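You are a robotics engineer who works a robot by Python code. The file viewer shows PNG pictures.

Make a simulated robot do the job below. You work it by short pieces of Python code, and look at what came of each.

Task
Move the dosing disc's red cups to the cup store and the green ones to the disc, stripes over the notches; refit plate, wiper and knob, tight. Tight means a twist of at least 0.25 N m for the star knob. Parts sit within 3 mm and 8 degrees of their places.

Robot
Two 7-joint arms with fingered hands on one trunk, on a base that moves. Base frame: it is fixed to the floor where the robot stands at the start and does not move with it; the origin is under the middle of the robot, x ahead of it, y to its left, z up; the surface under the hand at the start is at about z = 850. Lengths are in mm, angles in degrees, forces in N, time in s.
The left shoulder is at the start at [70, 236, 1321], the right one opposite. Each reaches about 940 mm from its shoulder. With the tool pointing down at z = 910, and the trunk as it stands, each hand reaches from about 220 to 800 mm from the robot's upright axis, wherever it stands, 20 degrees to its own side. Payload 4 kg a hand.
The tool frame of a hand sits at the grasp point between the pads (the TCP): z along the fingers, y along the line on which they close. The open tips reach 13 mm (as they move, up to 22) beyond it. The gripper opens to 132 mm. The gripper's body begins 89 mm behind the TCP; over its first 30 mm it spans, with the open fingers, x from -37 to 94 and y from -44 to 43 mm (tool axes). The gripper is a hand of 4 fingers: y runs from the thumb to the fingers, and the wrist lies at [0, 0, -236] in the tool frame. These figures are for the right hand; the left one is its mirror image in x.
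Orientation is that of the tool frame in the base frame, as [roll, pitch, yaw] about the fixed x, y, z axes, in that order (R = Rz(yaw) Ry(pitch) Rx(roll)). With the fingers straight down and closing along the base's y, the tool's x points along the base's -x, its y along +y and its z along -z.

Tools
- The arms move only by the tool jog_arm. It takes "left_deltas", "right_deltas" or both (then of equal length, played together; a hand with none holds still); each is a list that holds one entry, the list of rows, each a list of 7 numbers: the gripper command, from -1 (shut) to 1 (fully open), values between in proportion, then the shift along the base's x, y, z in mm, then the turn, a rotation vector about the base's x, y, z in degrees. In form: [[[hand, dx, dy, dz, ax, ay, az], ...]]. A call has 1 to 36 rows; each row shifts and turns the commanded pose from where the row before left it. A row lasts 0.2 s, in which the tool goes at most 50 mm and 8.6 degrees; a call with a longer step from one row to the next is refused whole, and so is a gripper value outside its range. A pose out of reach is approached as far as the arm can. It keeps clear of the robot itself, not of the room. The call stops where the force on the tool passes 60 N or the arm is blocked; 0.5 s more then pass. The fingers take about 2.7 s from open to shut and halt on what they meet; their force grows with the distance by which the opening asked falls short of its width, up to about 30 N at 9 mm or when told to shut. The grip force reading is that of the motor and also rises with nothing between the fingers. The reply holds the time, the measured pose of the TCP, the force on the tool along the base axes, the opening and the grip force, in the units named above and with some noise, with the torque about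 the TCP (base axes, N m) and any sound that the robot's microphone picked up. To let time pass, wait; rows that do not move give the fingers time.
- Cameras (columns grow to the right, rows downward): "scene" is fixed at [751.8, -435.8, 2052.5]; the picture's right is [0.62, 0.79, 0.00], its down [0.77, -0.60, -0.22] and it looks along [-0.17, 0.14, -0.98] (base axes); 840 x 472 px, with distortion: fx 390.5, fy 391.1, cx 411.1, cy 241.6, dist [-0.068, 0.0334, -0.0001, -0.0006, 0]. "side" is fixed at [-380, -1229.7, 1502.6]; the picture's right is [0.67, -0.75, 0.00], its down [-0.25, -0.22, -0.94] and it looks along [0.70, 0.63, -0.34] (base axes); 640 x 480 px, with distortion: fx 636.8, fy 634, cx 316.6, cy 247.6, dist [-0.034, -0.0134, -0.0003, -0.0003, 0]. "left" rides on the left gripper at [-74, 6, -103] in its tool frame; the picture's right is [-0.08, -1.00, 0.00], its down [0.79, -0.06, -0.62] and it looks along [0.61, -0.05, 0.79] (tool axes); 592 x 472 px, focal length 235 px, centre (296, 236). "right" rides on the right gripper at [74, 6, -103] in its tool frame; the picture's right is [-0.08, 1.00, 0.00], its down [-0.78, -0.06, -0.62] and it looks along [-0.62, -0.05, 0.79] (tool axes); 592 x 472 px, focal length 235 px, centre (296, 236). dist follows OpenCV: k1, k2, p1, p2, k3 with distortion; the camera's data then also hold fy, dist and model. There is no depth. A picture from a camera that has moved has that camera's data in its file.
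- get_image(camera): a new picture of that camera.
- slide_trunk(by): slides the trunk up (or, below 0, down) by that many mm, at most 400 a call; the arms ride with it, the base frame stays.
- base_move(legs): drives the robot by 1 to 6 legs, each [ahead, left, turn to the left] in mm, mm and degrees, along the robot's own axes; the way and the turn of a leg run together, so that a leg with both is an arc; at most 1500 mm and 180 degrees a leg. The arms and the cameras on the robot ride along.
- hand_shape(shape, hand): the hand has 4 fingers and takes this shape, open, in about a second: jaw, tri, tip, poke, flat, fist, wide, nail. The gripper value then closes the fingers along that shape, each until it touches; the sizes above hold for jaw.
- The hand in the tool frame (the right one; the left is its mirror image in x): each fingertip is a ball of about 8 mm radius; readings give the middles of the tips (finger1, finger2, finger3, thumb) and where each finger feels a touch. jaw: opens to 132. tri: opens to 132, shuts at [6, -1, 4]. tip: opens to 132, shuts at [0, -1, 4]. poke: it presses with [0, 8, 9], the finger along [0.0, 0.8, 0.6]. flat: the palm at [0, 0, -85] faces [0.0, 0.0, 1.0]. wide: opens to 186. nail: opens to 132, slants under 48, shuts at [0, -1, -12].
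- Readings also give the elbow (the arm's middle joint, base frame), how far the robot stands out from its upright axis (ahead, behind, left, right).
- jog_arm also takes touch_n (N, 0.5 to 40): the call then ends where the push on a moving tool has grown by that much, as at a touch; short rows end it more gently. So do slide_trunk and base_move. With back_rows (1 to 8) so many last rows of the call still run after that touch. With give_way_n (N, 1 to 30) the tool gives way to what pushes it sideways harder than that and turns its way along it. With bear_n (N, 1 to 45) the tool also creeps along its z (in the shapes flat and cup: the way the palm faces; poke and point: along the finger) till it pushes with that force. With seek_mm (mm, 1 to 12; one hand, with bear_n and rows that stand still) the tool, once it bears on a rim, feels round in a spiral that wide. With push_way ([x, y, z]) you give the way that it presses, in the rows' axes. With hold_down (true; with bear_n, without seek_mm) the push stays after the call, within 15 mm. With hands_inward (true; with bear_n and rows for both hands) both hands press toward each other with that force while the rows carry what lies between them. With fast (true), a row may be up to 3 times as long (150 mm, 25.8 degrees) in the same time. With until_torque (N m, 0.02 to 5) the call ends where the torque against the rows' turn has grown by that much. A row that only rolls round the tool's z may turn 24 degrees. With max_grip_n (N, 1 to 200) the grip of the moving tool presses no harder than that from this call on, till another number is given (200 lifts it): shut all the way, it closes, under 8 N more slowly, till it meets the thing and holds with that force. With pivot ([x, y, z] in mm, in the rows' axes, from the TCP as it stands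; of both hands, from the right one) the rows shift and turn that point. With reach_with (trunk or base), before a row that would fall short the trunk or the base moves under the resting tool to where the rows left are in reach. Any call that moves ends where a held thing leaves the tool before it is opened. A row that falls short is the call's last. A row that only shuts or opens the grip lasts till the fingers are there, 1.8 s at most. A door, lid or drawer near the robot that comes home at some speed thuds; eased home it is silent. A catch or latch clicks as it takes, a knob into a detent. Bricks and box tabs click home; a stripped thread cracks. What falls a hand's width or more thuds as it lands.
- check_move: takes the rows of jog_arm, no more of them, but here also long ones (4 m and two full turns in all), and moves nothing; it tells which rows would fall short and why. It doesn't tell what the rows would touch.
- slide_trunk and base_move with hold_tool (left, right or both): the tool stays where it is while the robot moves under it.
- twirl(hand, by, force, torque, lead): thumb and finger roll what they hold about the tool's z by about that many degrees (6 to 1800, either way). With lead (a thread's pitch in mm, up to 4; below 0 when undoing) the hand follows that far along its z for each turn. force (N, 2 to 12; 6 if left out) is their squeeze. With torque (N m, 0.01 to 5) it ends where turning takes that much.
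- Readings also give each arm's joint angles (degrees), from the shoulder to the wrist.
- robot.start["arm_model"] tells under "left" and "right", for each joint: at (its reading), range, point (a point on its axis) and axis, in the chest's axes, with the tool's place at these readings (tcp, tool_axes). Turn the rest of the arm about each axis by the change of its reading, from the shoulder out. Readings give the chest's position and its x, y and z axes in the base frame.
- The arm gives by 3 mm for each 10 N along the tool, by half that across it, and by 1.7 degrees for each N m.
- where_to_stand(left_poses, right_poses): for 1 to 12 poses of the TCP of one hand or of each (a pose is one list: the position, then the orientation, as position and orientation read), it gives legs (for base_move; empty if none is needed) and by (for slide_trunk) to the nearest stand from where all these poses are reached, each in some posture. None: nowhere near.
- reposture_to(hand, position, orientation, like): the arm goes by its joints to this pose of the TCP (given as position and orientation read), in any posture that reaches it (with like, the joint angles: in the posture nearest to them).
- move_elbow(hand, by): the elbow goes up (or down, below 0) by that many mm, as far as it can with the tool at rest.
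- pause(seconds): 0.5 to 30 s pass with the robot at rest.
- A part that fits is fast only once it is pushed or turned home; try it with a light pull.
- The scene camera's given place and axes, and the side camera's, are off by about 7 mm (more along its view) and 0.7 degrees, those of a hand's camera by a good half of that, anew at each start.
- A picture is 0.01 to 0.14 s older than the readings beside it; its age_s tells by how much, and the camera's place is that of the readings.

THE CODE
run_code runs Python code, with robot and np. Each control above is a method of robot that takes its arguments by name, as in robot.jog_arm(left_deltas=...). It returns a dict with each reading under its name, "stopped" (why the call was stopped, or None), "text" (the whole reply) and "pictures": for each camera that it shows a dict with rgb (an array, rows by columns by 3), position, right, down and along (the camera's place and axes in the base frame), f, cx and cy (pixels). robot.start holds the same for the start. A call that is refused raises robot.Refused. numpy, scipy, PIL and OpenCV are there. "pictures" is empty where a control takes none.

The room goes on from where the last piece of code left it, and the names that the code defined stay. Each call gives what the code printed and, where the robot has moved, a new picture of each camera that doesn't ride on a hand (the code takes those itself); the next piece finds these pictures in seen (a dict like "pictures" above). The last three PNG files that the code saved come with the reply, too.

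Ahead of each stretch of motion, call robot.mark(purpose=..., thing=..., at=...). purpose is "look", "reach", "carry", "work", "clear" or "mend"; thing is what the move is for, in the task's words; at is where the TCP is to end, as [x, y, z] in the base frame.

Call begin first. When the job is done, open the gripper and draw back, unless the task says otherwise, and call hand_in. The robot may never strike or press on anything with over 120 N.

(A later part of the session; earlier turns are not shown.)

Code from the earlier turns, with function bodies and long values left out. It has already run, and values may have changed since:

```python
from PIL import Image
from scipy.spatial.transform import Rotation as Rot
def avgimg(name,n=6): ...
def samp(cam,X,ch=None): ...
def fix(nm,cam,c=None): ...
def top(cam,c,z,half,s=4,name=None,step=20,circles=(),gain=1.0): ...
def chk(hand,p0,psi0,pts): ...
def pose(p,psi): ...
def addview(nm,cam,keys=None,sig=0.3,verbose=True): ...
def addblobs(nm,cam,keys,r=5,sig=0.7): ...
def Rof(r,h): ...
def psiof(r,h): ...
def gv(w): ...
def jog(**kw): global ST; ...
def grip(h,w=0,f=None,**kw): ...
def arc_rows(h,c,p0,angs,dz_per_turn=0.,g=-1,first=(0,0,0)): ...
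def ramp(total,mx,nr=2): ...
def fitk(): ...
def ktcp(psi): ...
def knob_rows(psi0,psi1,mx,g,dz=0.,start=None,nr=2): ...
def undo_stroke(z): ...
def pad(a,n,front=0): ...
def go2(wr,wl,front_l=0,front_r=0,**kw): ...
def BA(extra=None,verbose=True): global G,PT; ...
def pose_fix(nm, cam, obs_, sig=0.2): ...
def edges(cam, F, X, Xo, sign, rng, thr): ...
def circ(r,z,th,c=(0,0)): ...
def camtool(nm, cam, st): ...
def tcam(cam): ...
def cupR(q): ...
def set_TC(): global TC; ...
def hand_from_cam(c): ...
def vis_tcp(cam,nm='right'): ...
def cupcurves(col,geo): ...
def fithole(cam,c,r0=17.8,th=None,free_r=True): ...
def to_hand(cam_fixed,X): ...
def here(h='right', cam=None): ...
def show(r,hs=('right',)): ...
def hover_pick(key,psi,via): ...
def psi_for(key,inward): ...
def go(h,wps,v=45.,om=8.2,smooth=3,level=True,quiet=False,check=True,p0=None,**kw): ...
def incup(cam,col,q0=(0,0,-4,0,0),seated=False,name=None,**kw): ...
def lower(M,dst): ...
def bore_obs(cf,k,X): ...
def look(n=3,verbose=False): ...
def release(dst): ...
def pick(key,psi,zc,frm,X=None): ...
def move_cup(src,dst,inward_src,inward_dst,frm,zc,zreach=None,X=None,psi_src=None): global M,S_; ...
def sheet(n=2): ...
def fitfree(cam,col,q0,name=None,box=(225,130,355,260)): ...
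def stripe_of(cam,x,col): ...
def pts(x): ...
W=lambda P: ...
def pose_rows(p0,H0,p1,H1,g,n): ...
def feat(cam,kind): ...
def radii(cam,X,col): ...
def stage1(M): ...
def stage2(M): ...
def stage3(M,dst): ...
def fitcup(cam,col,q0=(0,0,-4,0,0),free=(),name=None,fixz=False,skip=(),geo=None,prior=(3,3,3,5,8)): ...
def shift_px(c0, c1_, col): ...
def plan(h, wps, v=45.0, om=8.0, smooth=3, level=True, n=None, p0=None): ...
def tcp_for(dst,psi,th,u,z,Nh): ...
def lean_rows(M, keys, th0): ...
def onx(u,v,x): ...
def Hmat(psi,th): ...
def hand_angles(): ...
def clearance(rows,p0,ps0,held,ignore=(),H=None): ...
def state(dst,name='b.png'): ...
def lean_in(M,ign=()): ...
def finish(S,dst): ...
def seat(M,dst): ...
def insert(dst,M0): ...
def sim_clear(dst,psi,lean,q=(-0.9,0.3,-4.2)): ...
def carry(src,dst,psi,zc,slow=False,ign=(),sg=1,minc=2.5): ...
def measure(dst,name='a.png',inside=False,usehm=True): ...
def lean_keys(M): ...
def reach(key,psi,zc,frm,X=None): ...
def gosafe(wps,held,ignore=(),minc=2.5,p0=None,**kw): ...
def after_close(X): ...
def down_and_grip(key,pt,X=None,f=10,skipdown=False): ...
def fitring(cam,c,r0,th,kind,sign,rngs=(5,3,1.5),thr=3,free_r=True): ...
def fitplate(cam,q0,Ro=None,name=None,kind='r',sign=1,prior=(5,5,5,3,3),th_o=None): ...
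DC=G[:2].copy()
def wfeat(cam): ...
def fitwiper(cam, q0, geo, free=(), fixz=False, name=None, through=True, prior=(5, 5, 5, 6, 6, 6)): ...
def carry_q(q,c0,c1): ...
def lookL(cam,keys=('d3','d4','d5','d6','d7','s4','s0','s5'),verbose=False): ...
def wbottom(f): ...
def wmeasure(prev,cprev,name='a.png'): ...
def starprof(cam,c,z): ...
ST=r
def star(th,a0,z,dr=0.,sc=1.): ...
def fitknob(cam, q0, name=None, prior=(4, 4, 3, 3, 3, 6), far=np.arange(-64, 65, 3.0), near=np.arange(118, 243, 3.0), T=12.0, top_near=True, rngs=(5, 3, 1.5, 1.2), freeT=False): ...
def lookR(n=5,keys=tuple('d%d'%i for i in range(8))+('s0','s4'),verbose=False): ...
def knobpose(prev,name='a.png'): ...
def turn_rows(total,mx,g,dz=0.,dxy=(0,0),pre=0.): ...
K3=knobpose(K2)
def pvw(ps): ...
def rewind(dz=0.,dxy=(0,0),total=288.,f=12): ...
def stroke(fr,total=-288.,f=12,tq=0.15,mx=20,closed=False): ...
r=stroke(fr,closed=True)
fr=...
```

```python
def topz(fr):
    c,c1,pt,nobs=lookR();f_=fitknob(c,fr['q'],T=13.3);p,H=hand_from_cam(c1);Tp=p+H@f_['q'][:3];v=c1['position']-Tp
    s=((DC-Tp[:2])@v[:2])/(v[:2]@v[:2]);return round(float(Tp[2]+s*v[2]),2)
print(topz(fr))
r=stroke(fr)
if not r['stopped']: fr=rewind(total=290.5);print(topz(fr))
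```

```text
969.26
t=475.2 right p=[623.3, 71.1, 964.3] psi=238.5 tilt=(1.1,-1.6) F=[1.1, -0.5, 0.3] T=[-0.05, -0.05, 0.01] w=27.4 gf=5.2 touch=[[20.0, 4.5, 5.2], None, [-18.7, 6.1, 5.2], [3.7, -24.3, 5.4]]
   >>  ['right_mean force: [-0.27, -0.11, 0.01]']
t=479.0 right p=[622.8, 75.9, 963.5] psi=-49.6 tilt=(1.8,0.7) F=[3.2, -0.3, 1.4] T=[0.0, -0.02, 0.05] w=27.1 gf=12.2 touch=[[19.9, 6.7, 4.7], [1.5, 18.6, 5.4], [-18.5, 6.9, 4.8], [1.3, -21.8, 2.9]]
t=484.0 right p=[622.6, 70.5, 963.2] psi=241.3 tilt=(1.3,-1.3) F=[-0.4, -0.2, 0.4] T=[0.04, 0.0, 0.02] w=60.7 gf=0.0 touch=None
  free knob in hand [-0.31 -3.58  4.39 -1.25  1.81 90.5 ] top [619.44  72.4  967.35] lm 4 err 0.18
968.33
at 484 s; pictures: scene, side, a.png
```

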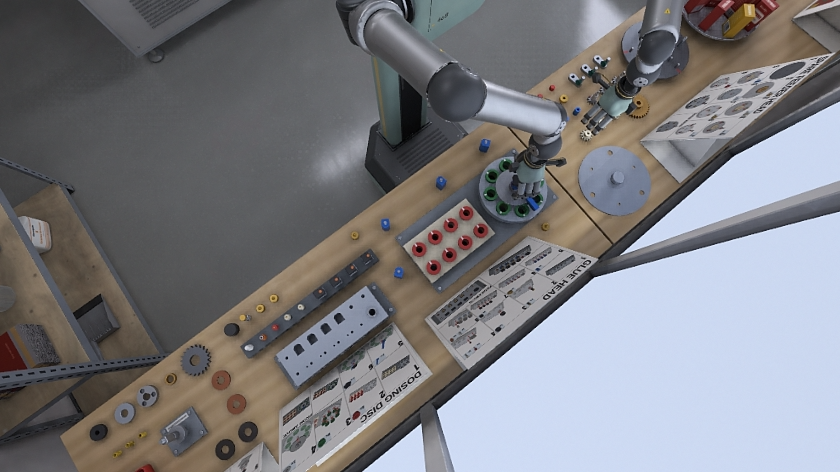

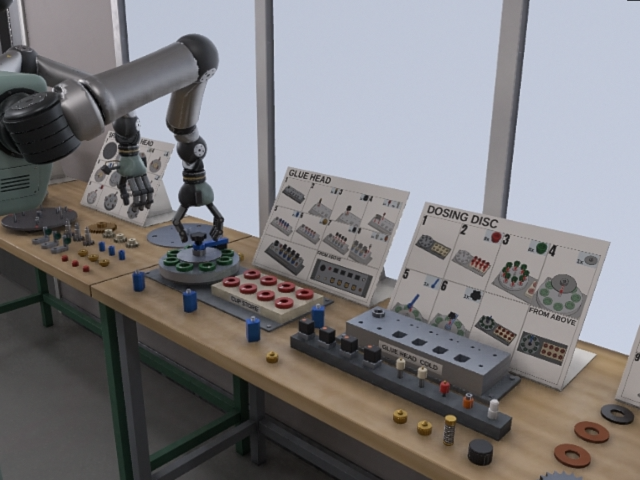

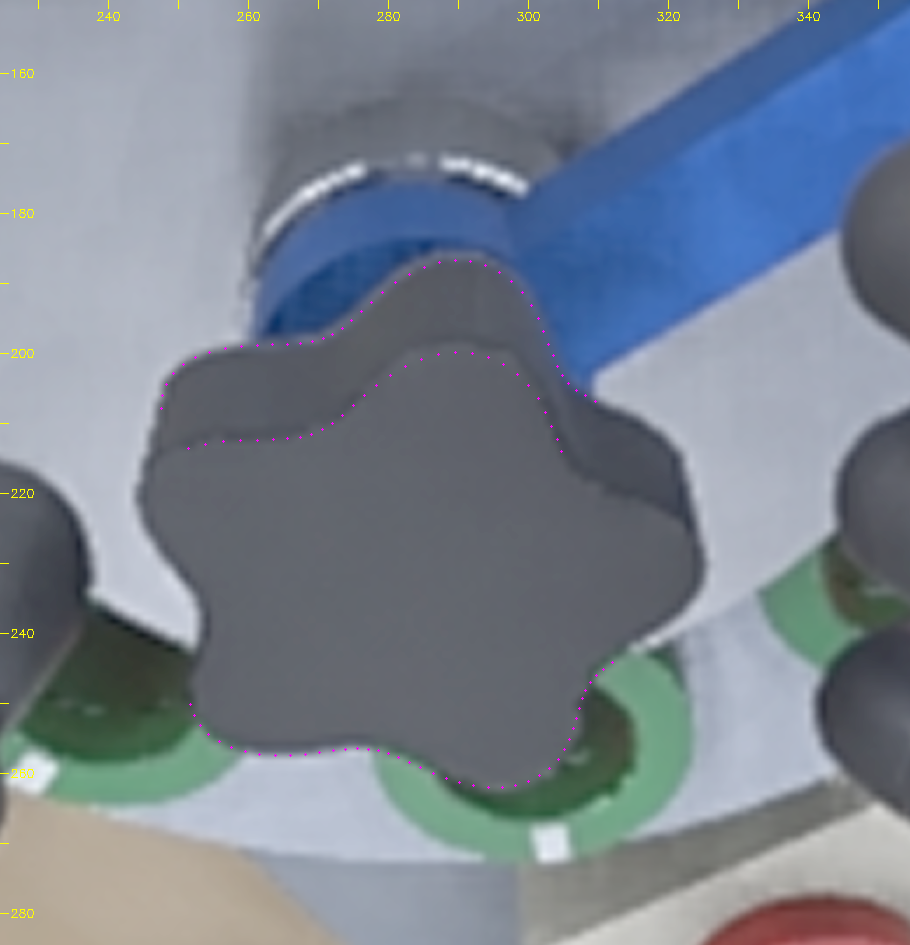

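```python
r=stroke(fr)
if not r['stopped']: fr=rewind(total=289);print(topz(fr))
```

```text
t=486.3 right p=[624.1, 71.4, 964.2] psi=240.1 tilt=(1.3,-1.4) F=[1.9, -1.7, 1.1] T=[0.0, 0.01, 0.02] w=28.9 gf=4.9 touch=[[19.3, 4.6, 4.9], None, [-18.4, 6.7, 6.6], [2.8, -22.8, 4.0]]
   >>  ['right_mean force: [0.4, -0.16, 0.19]']
t=490.2 right p=[623.9, 76.2, 961.9] psi=-48.0 tilt=(1.7,0.6) F=[2.2, 0.6, -0.3] T=[-0.02, 0.03, 0.09] w=26.3 gf=11.8 touch=[[18.5, 4.6, 5.1], [0.8, 18.7, 5.3], [-19.0, 5.3, 4.7], [2.9, -22.1, 3.0]]
t=495.0 right p=[623.4, 71.7, 961.4] psi=241.6 tilt=(1.0,-1.3) F=[0.1, 0.1, -0.4] T=[0.02, -0.02, -0.01] w=60.0 gf=0.0 touch=None
  free knob in hand [ 0.41 -4.25  3.8  -0.83  1.87 90.95] top [619.33  72.34 966.27] lm 4 err 0.21
967.37
at 495 s; pictures: scene, side, a.png
```

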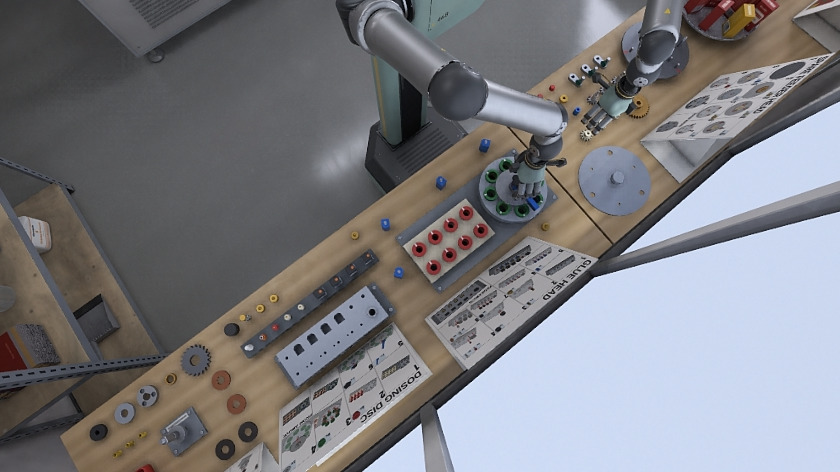

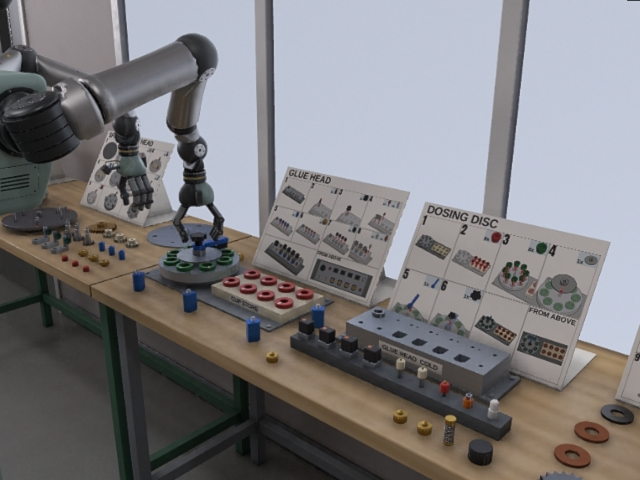

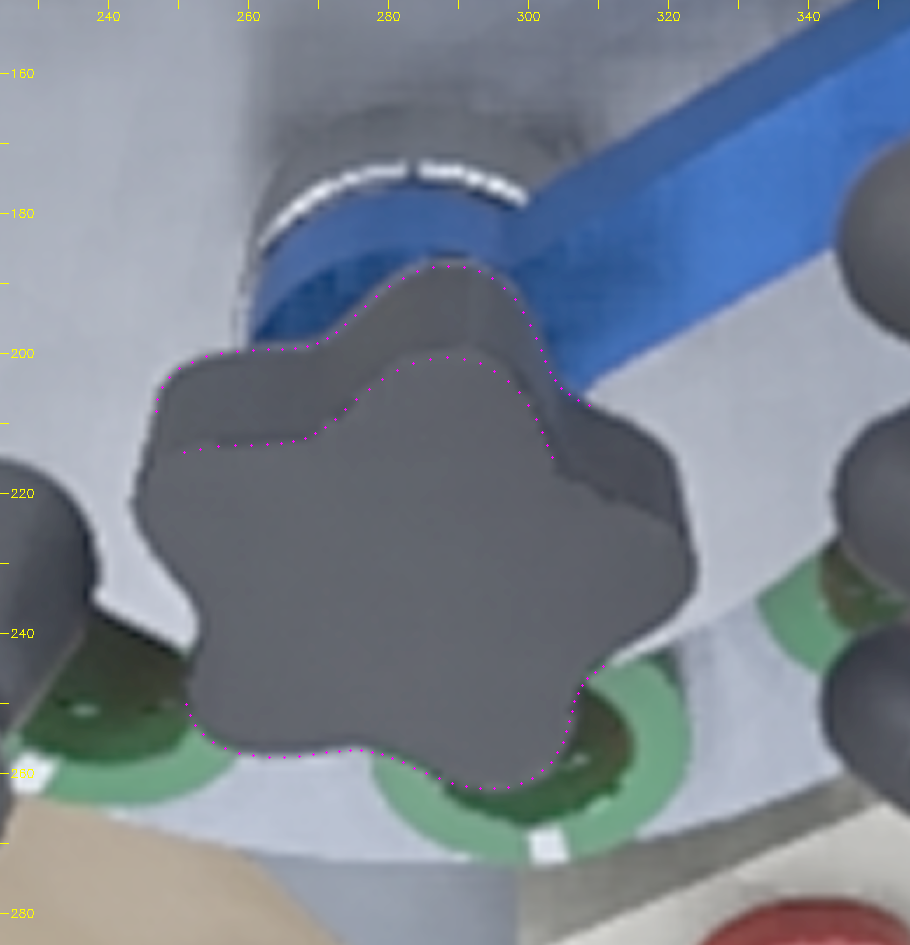

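```python
def wiper_yaw(name='b.png'):
    S_=fix('scene',avgimg('scene',8));im=top(S_,(660,73),935,(75,45),7,name,step=10)
    xs=np.arange(668,712,2.);ys=np.arange(40,106,0.2);X=np.zeros((len(xs),len(ys),3));X[...,0]=xs[:,None];X[...,1]=ys;X[...,2]=933
    I=samp(S_,X);b=np.clip(I[...,2]-I[...,0]-50,0,None);ok=b.sum(1)>0.5*np.median(b.sum(1));yc=(b*ys).sum(1)[ok]/b.sum(1)[ok]
    return np.degrees(np.arctan2(yc-DC[1],xs[ok]-DC[0])).mean().round(1),int(ok.sum())
print('wiper',wiper_yaw())
r=stroke(fr,f=16,mx=18)
print('wiper',wiper_yaw())
c,c1,pt,nobs=lookR();Image.fromarray(c['rgb']).save('c.png')
```

```text
wiper (np.float64(-0.2), 16)
t=497.3 right p=[624.4, 72.8, 963.0] psi=241.3 tilt=(1.2,-1.3) F=[1.4, 0.3, 1.2] T=[-0.01, -0.01, 0.0] w=27.6 gf=11.4 touch=[[19.0, 5.0, 5.3], None, [-18.9, 5.0, 6.2], [0.7, -23.4, 4.0]]
   >>  ['right_mean force: [-0.18, -0.08, 0.14]']
t=501.4 right p=[623.2, 77.0, 962.2] psi=-46.9 tilt=(1.6,0.8) F=[2.7, -0.3, 0.0] T=[0.03, 0.0, 0.02] w=26.2 gf=15.9 touch=[[20.2, 5.6, 4.7], [0.6, 18.4, 5.4], [-19.8, 5.0, 5.3], [1.0, -22.1, 3.7]]
wiper (np.float64(0.6), 22)
at 501 s; pictures: scene, side, b.png, c.png
```

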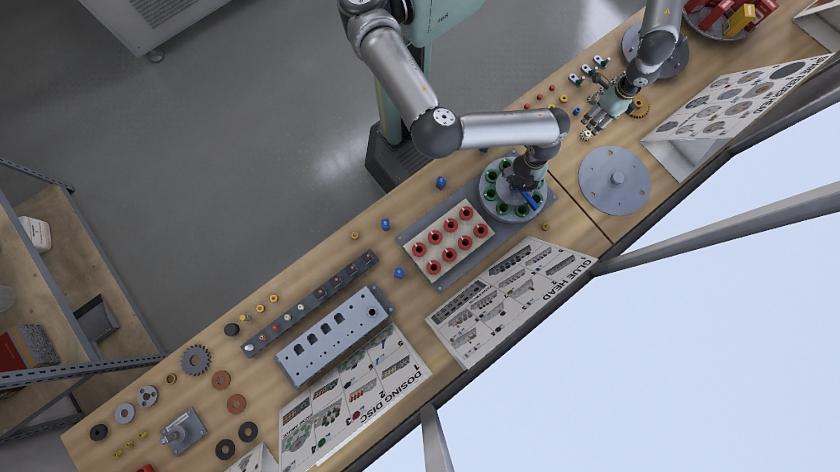

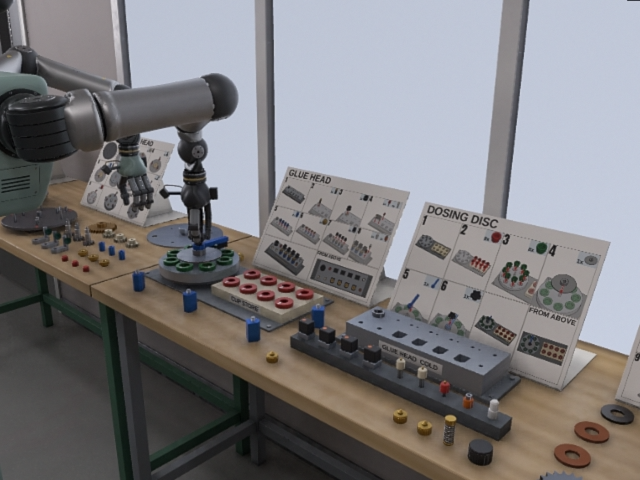

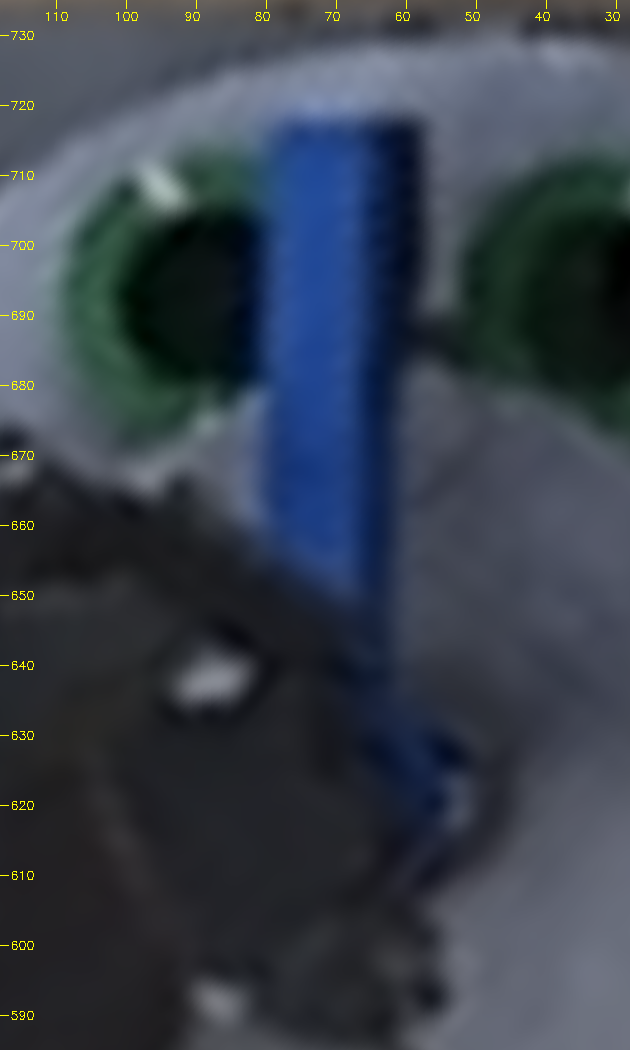

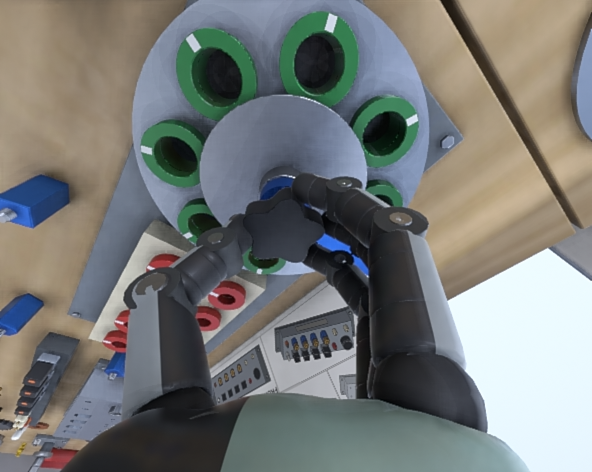

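```python
fr=rewind(total=289);print(topz(fr))
q=fr['q'];H=hand_angles()[2];e=H.apply(q[:3]-[0.6,-4.0,3.3])*0.6;da=np.clip(q[5]-91.8,-6,6)*0.7
first=[[gv(49),*e,0,0,da]] if np.linalg.norm(e)>0.6 or abs(da)>2 else []
r=jog(right=first+[[-1,0,0,0,0,0,0]]*5,max_grip_n=22);show(r)
assert sum(t is not None for t in r.get('right_touch') or [])>=3
r=jog(right=turn_rows(-286,8.5,-1,dz=-1.0),pivot=pvw(psiof(ST,'right')),until_torque=0.2);show(r);print(r['stopped'])
print('wiper',wiper_yaw())
```

```text
t=506.6 right p=[624.5, 70.8, 962.7] psi=242.3 tilt=(1.1,-1.5) F=[-0.7, -0.7, 0.3] T=[0.02, 0.01, 0.0] w=60.3 gf=0.1 touch=None
  free knob in hand [-0.09 -3.9   3.72 -1.79  1.55 91.06] top [619.45  72.41 965.42] lm 4 err 0.2
966.32
t=509.1 right p=[624.6, 70.8, 962.2] psi=242.2 tilt=(1.1,-1.5) F=[0.9, -0.9, 0.6] T=[-0.06, -0.01, -0.02] w=27.4 gf=15.1 touch=[[20.6, 5.9, 5.0], [1.2, 18.5, 4.7], [-20.2, 4.6, 4.7], [-1.1, -22.0, 3.2]]
   >>  ['right_mean force: [0.12, -0.14, 0.32]']
t=511.8 right p=[619.3, 70.4, 961.5] psi=172.4 tilt=(-1.2,-2.1) F=[-2.5, -0.4, 0.2] T=[0.0, 0.05, 0.01] w=25.9 gf=21.9 touch=[[20.2, 6.0, 4.6], [0.4, 19.2, 4.3], [-20.0, 4.6, 5.3], [-0.2, -22.2, 3.5]]
   >> stopped in row 10 (right hand): the torque grew by the amount asked; the commanded pose is now the measured on []
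stopped in row 10 (right hand): the torque grew by the amount asked; the commanded pose is now the measured one
wiper (np.float64(-0.0), 22)
at 512 s; pictures: scene, side, a.png, b.png
```

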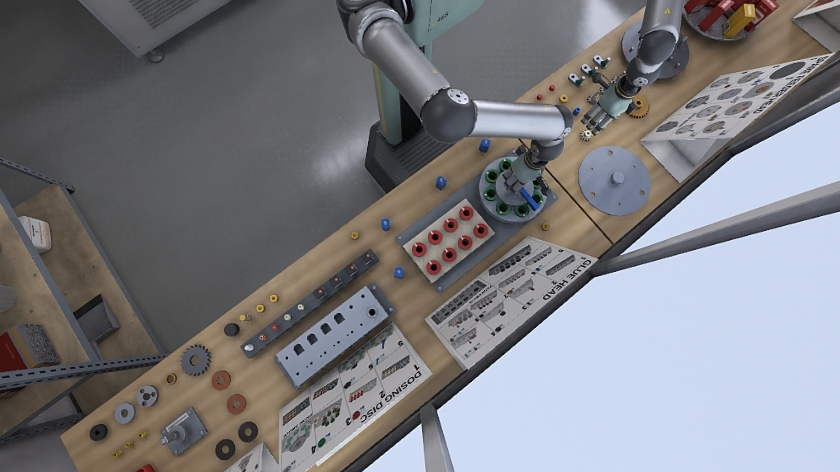

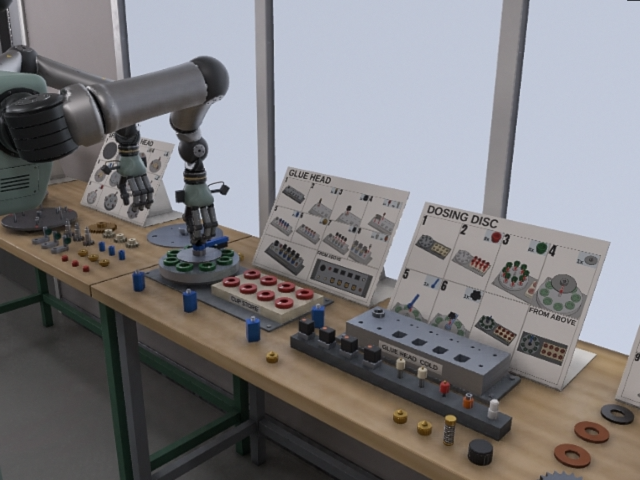

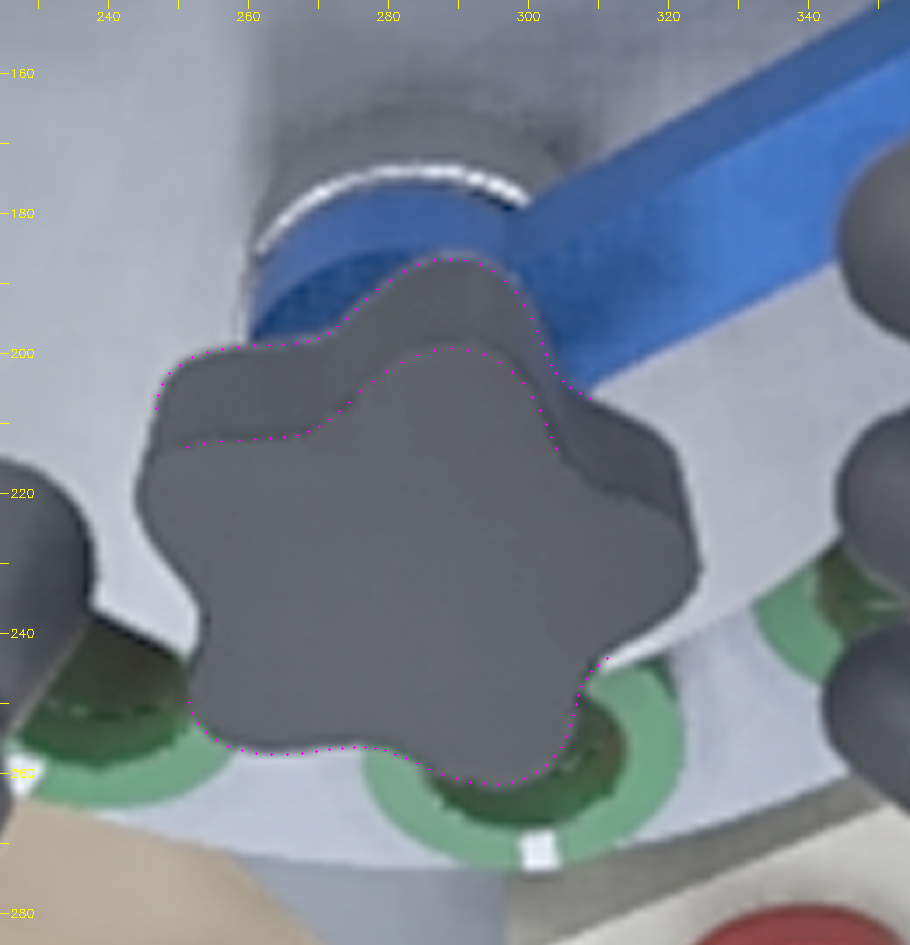

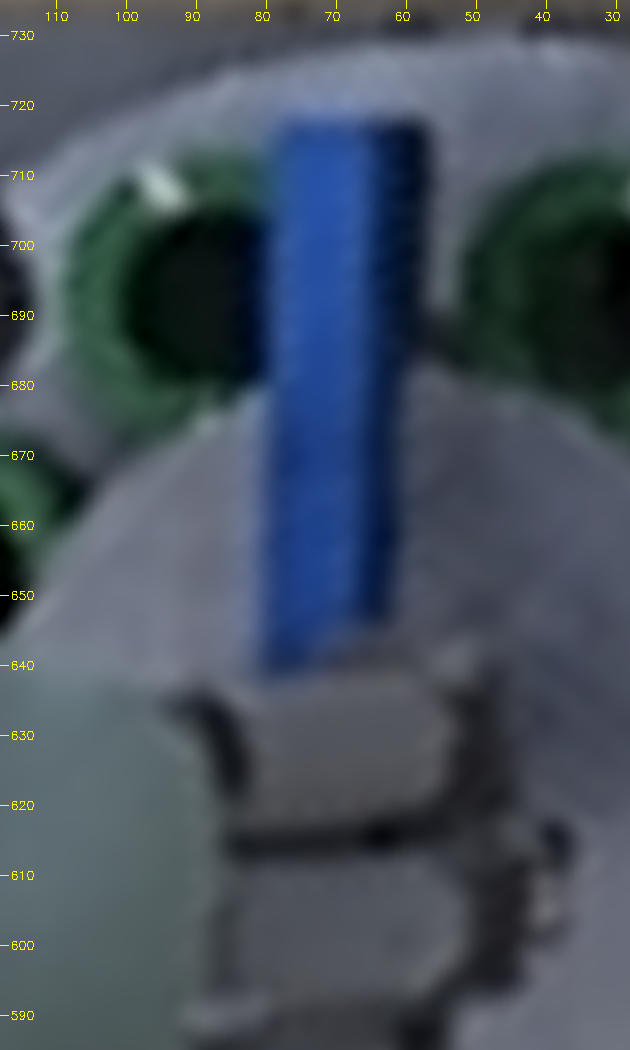

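```python
KT0=knobpose(K3,name=None)
r=jog(right=[[-1,0,0,0,0,0,-2.0]]*4,pivot=pvw(psiof(ST,'right')),until_torque=0.6);show(r);print(r['stopped'])
KT1=knobpose(KT0)
```

```text
knob in hand [ 0.68 -4.64  3.54 -1.88  2.28 90.59] top [618.83  73.9  963.92] bottom-axis [ -0.87   0.63 937.92] tilt [-0.7  0.8] lm 5 tcp [618.83  69.08 960.56]
t=512.9 right p=[618.6, 70.0, 960.9] psi=165.0 tilt=(-1.4,-1.9) F=[-1.9, 0.2, -1.1] T=[-0.03, 0.04, 0.29] w=25.9 gf=22.0 touch=[[19.8, 5.0, 4.9], [1.1, 17.8, 5.2], [-18.9, 6.3, 5.8], [2.2, -20.9, 3.3]]
None
  knob in hand [ 0.06 -4.03  3.68 -3.02  1.95 92.91] top [619.21  73.55 964.41] bottom-axis [ -0.6    0.84 938.41] tilt [-0.4 -0.5] lm 6 tcp [618.15  69.52 960.89]
at 513 s; pictures: scene, side, a.png
```

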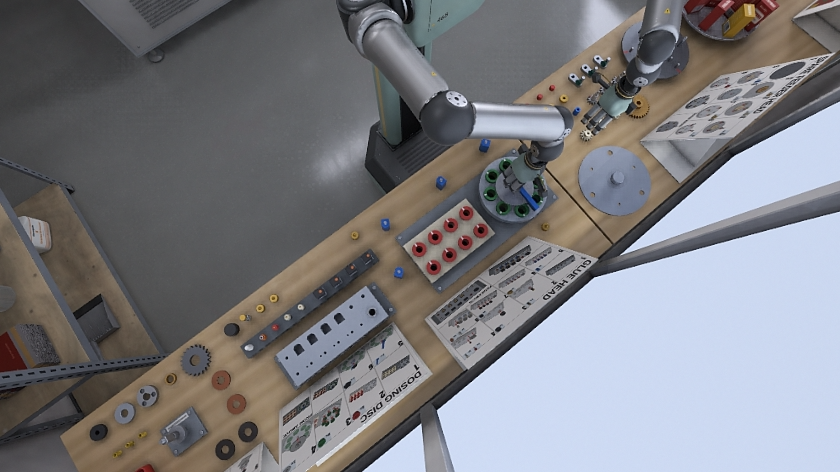

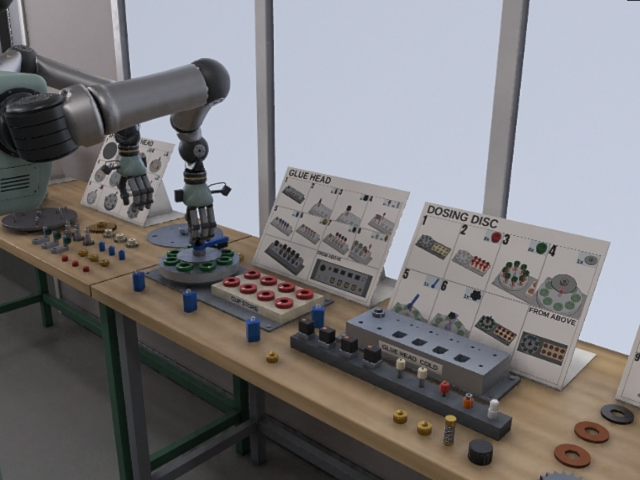

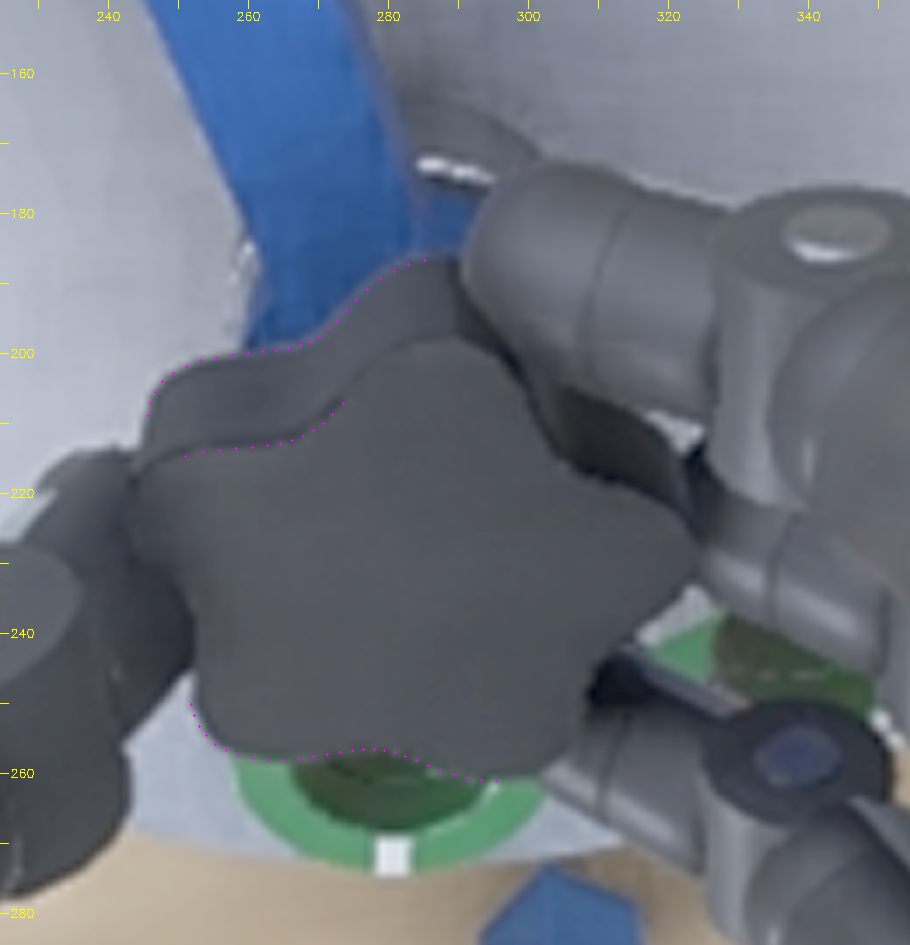

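```python
r=jog(right=[[-1,0,0,0,0,0,-2.0]]*5,pivot=pvw(psiof(ST,'right')),until_torque=0.3);show(r);print(r['stopped'])
KT2=knobpose(KT1);print('wiper',wiper_yaw())
```

```text
t=514.3 right p=[616.8, 70.5, 961.1] psi=155.0 tilt=(-1.6,-1.3) F=[-0.5, 2.8, 0.9] T=[0.01, 0.05, 0.31] w=26.1 gf=22.4 touch=[[20.2, 4.9, 3.4], [2.5, 18.0, 4.3], [-18.4, 6.4, 4.6], [2.7, -22.2, 3.4]]
None
  knob in hand [-0.84 -3.89  4.36 -2.32  1.87 95.39] top [619.4   73.3  964.83] bottom-axis [ -0.46   0.35 938.83] tilt [-0.3  0.1] lm 6 tcp [616.89  70.01 960.62]
wiper (np.float64(-0.3), 22)
at 514 s; pictures: scene, side, a.png, b.png
```

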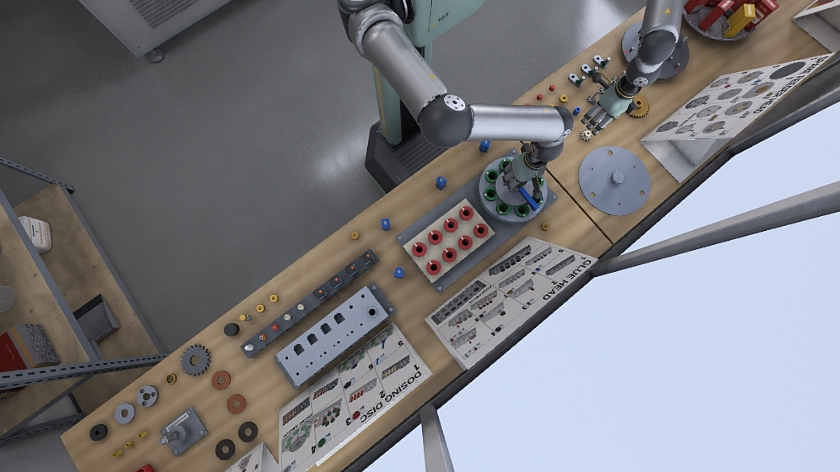

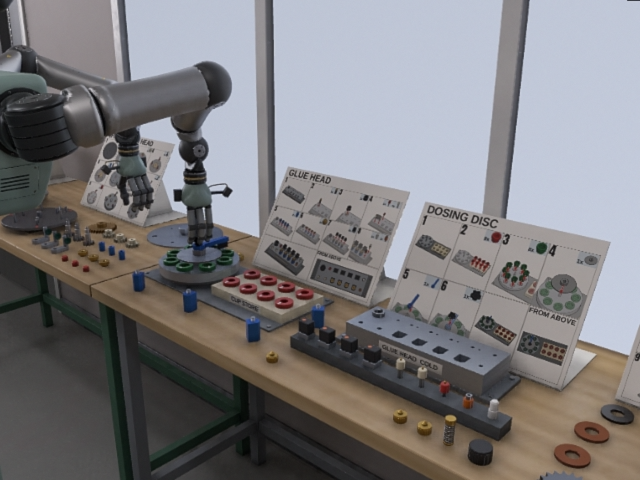

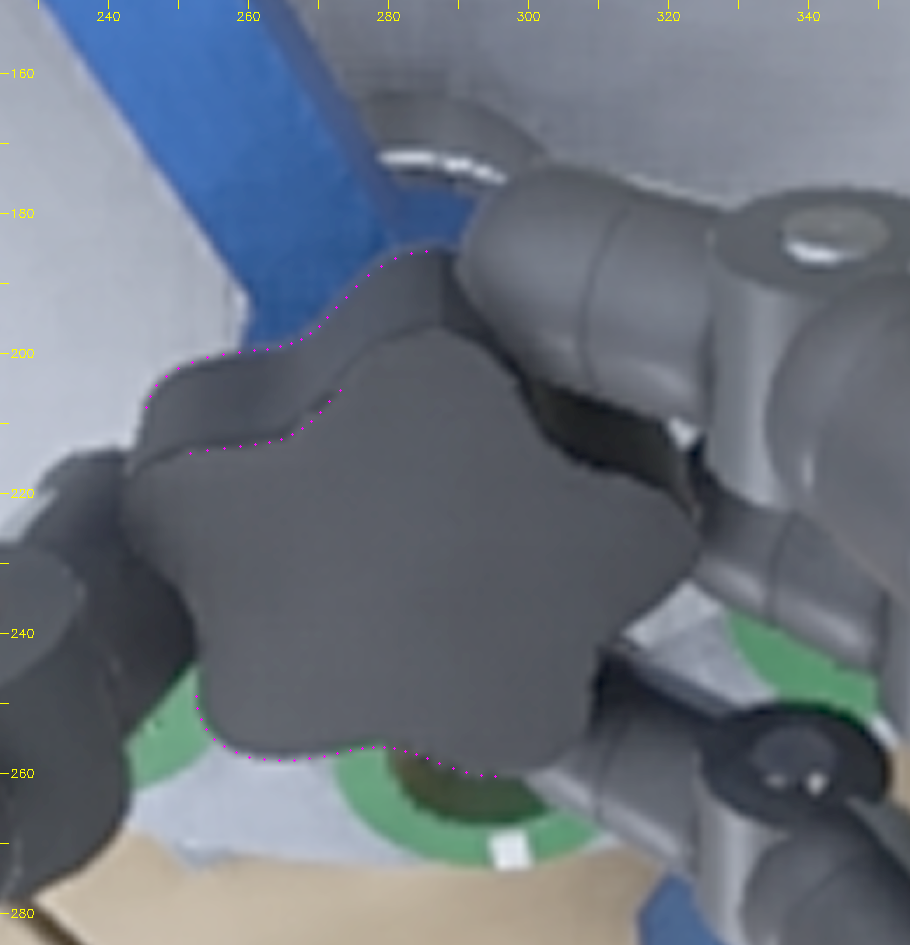

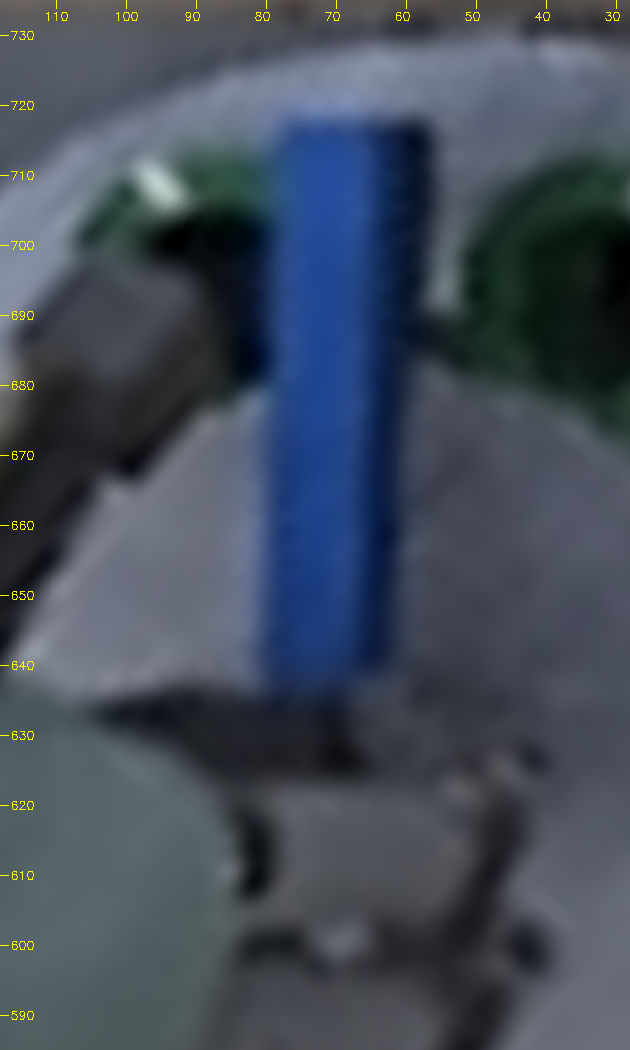

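```python
r=jog(right=[[-1,0,0,-0.02,0,0,-d] for d in (2,4,4,4,4,2)],pivot=pvw(psiof(ST,'right')),until_torque=0.3,max_grip_n=28);show(r);print(r['stopped'])
KT3=knobpose(KT2);print('wiper',wiper_yaw())
```

```text
t=515.9 right p=[614.6, 74.6, 961.5] psi=135.1 tilt=(-2.0,-0.8) F=[-0.8, 6.2, 0.1] T=[-0.03, -0.02, 0.24] w=24.1 gf=27.2 touch=[[21.3, 5.9, 3.9], [3.2, 18.3, 4.1], [-16.6, 6.0, -3.3], [2.6, -21.4, 3.5]]
None
  knob in hand [ -4.83  -2.3    8.68  -0.42   0.66 101.26] top [620.98  72.08 969.06] bottom-axis [  0.11  -1.16 943.08] tilt [1.9 0.7] lm 4 tcp [615.63  73.7  960.53]
wiper (np.float64(-0.6), 16)
at 516 s; pictures: scene, side, a.png, b.png
```

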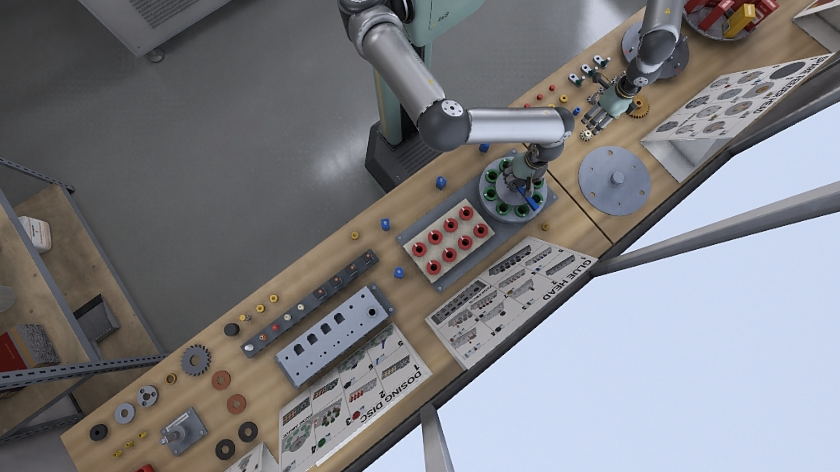

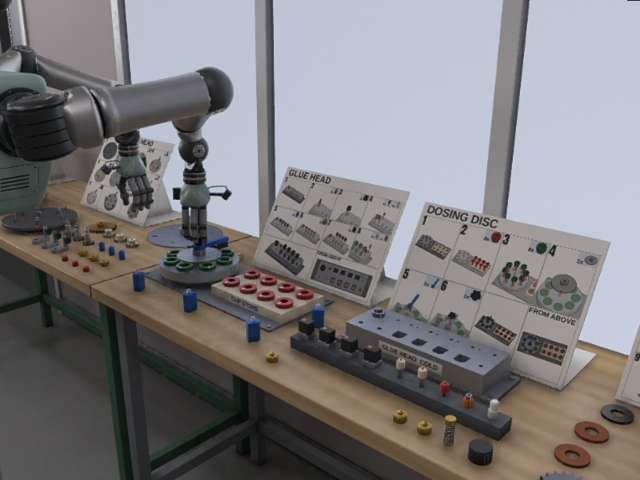

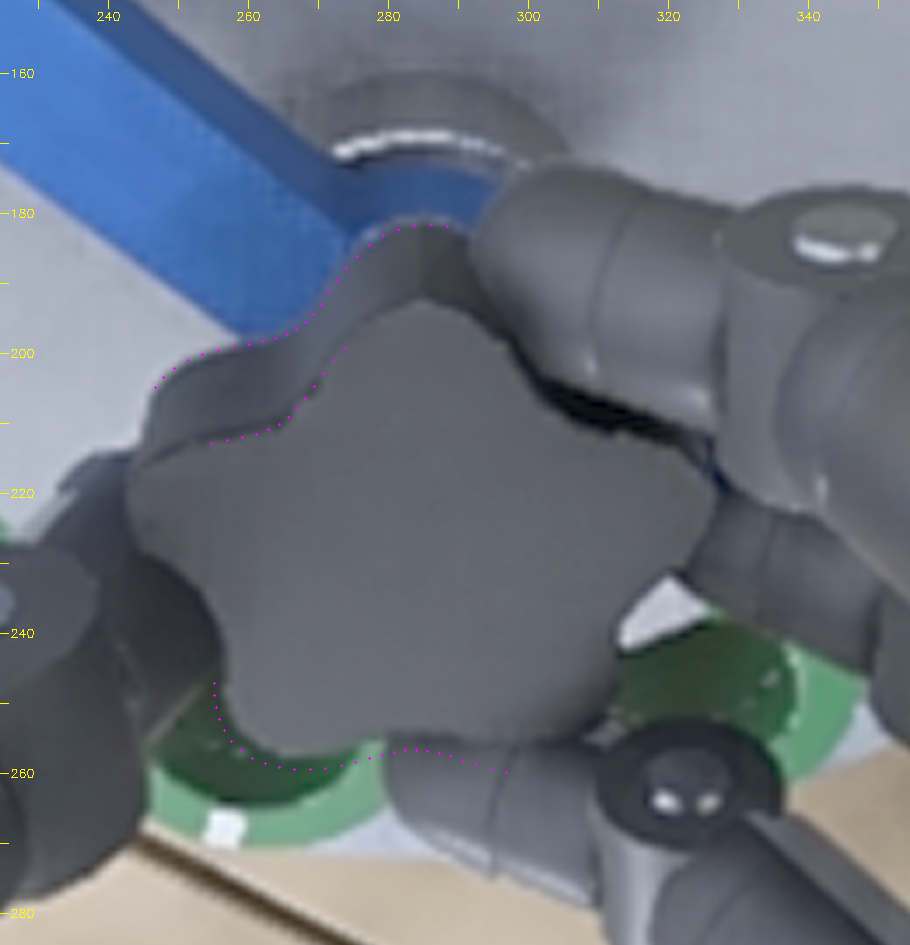

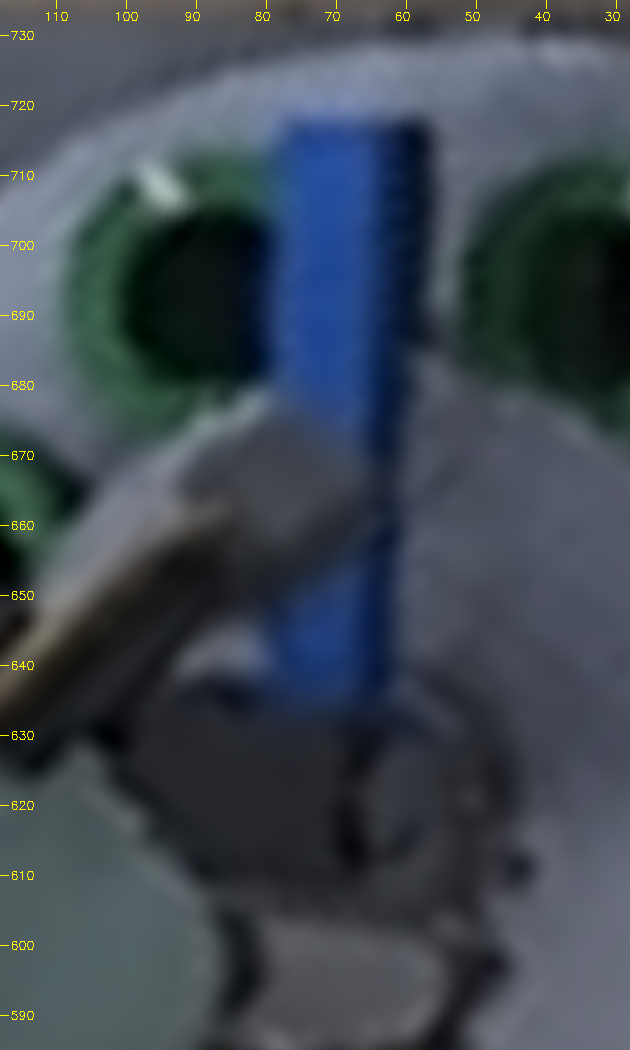

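```python
print([l for l in r['text'].split('\n') if 'sound' in l or 'crack' in l])
robot.mark(purpose='mend',thing='star knob',at=[*DC,961])
ps=psiof(ST,'right');p=KT3['pt'];psn=149.
Tn=np.array([619.5,73.1])-Rot.from_euler('z',psn,degrees=True).apply([2.0,-4.0,0])[:2];d=Tn-p[:2];print(d)
r=jog(right=[[gv(56),0,0,0,0,0,0],[gv(56),*(d/2),0,0,0,(psn-ps)/2],[gv(56),*(d/2),0,0,0,(psn-ps)/2]]);show(r)
c,c1,pt,nobs=lookR();fr=fitknob(c,(2,-4,3.8,-1.5,1,88),T=13.3,name='a.png');print(fr,'lobe in world',psiof(ST,'right')+fr['q'][5],topz(fr))
```

```text
[]
[ 3.52518685 -5.0550567 ]
t=518.4 right p=[619.9, 67.2, 961.9] psi=148.3 tilt=(-1.2,-1.4) F=[0.2, 1.2, 0.3] T=[-0.01, 0.02, -0.03] w=56.6 gf=0.1 touch=None
{'q': array([ 4.79, -4.99,  2.91, -6.79, -5.57, 86.07]), 'T': np.float64(13.3), 'n': [23, 13, 12], 'err': np.float64(0.21), 'bottom': array([  7.29,  -8.06, -22.79])} lobe in world 234.37942783664954 964.3
at 518 s; pictures: scene, side, a.png
```

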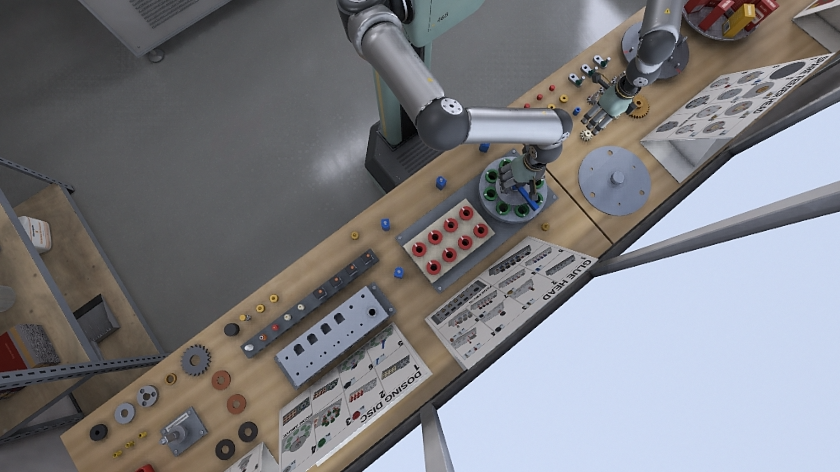

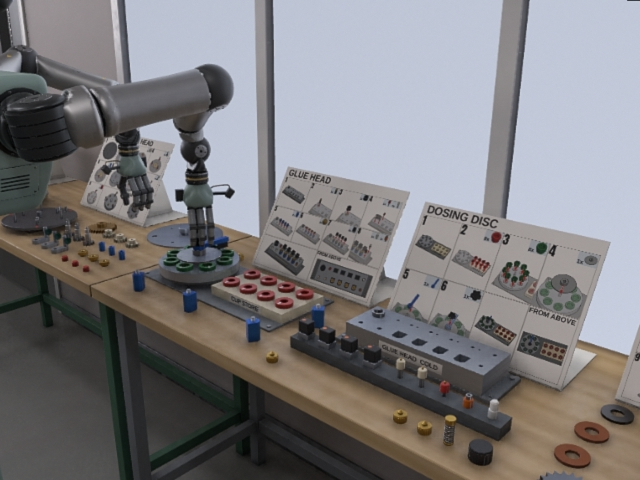

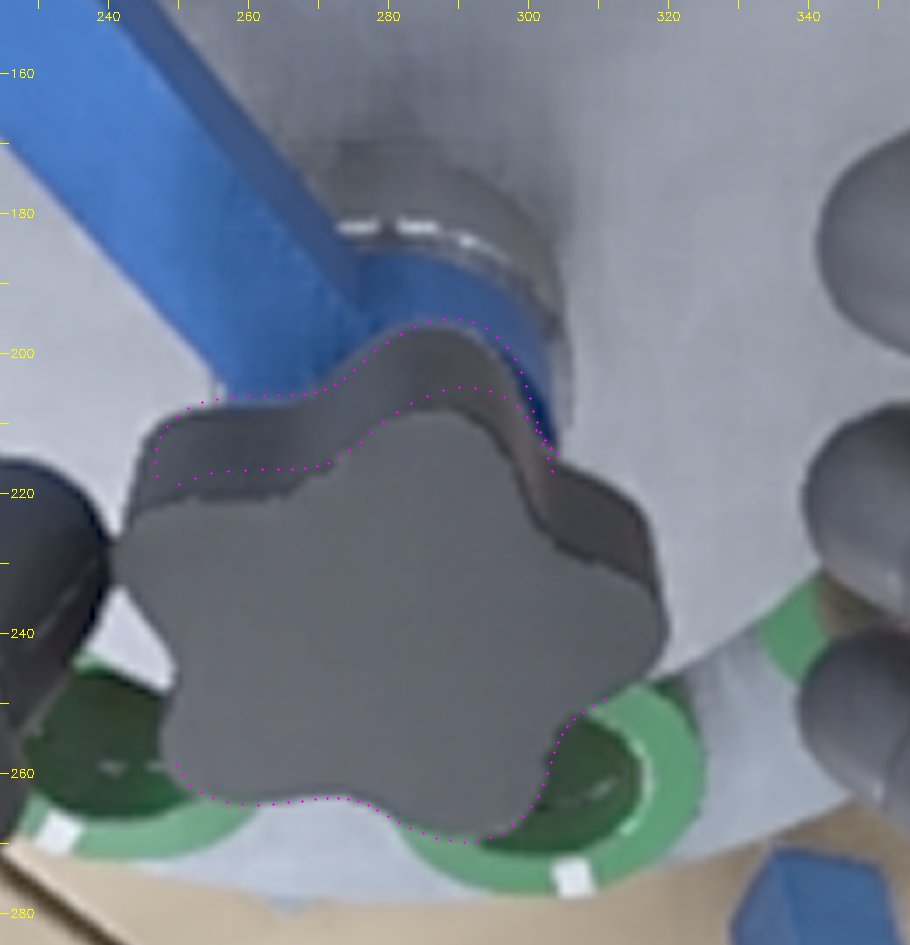

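```python
fr=fitknob(c,(6.5,-5.2,3.0,-1.5,1.5,88),T=13.3,name='a.png',prior=(4,4,2,1,1,6));print(fr,'lobe in world',psiof(ST,'right')+fr['q'][5],topz(fr))
p,H=hand_from_cam(c1);print(p+H@fr['q'][:3],pt,H.T@(np.r_[DC,964.7]-p))
```

```text
{'q': array([ 4.89, -5.45,  4.86, -4.78,  1.85, 86.05]), 'T': np.float64(13.3), 'n': [21, 23, 15], 'err': np.float64(0.2), 'bottom': array([  4.05,  -7.62, -21.03])} lobe in world 234.35942783664956 965.5
[619.0093247   72.69876025 964.82864328] [620.21433146  65.36266469 960.14208157] [ 4.16269965 -6.15636197  4.75953492]
at 518 s; pictures: a.png
```

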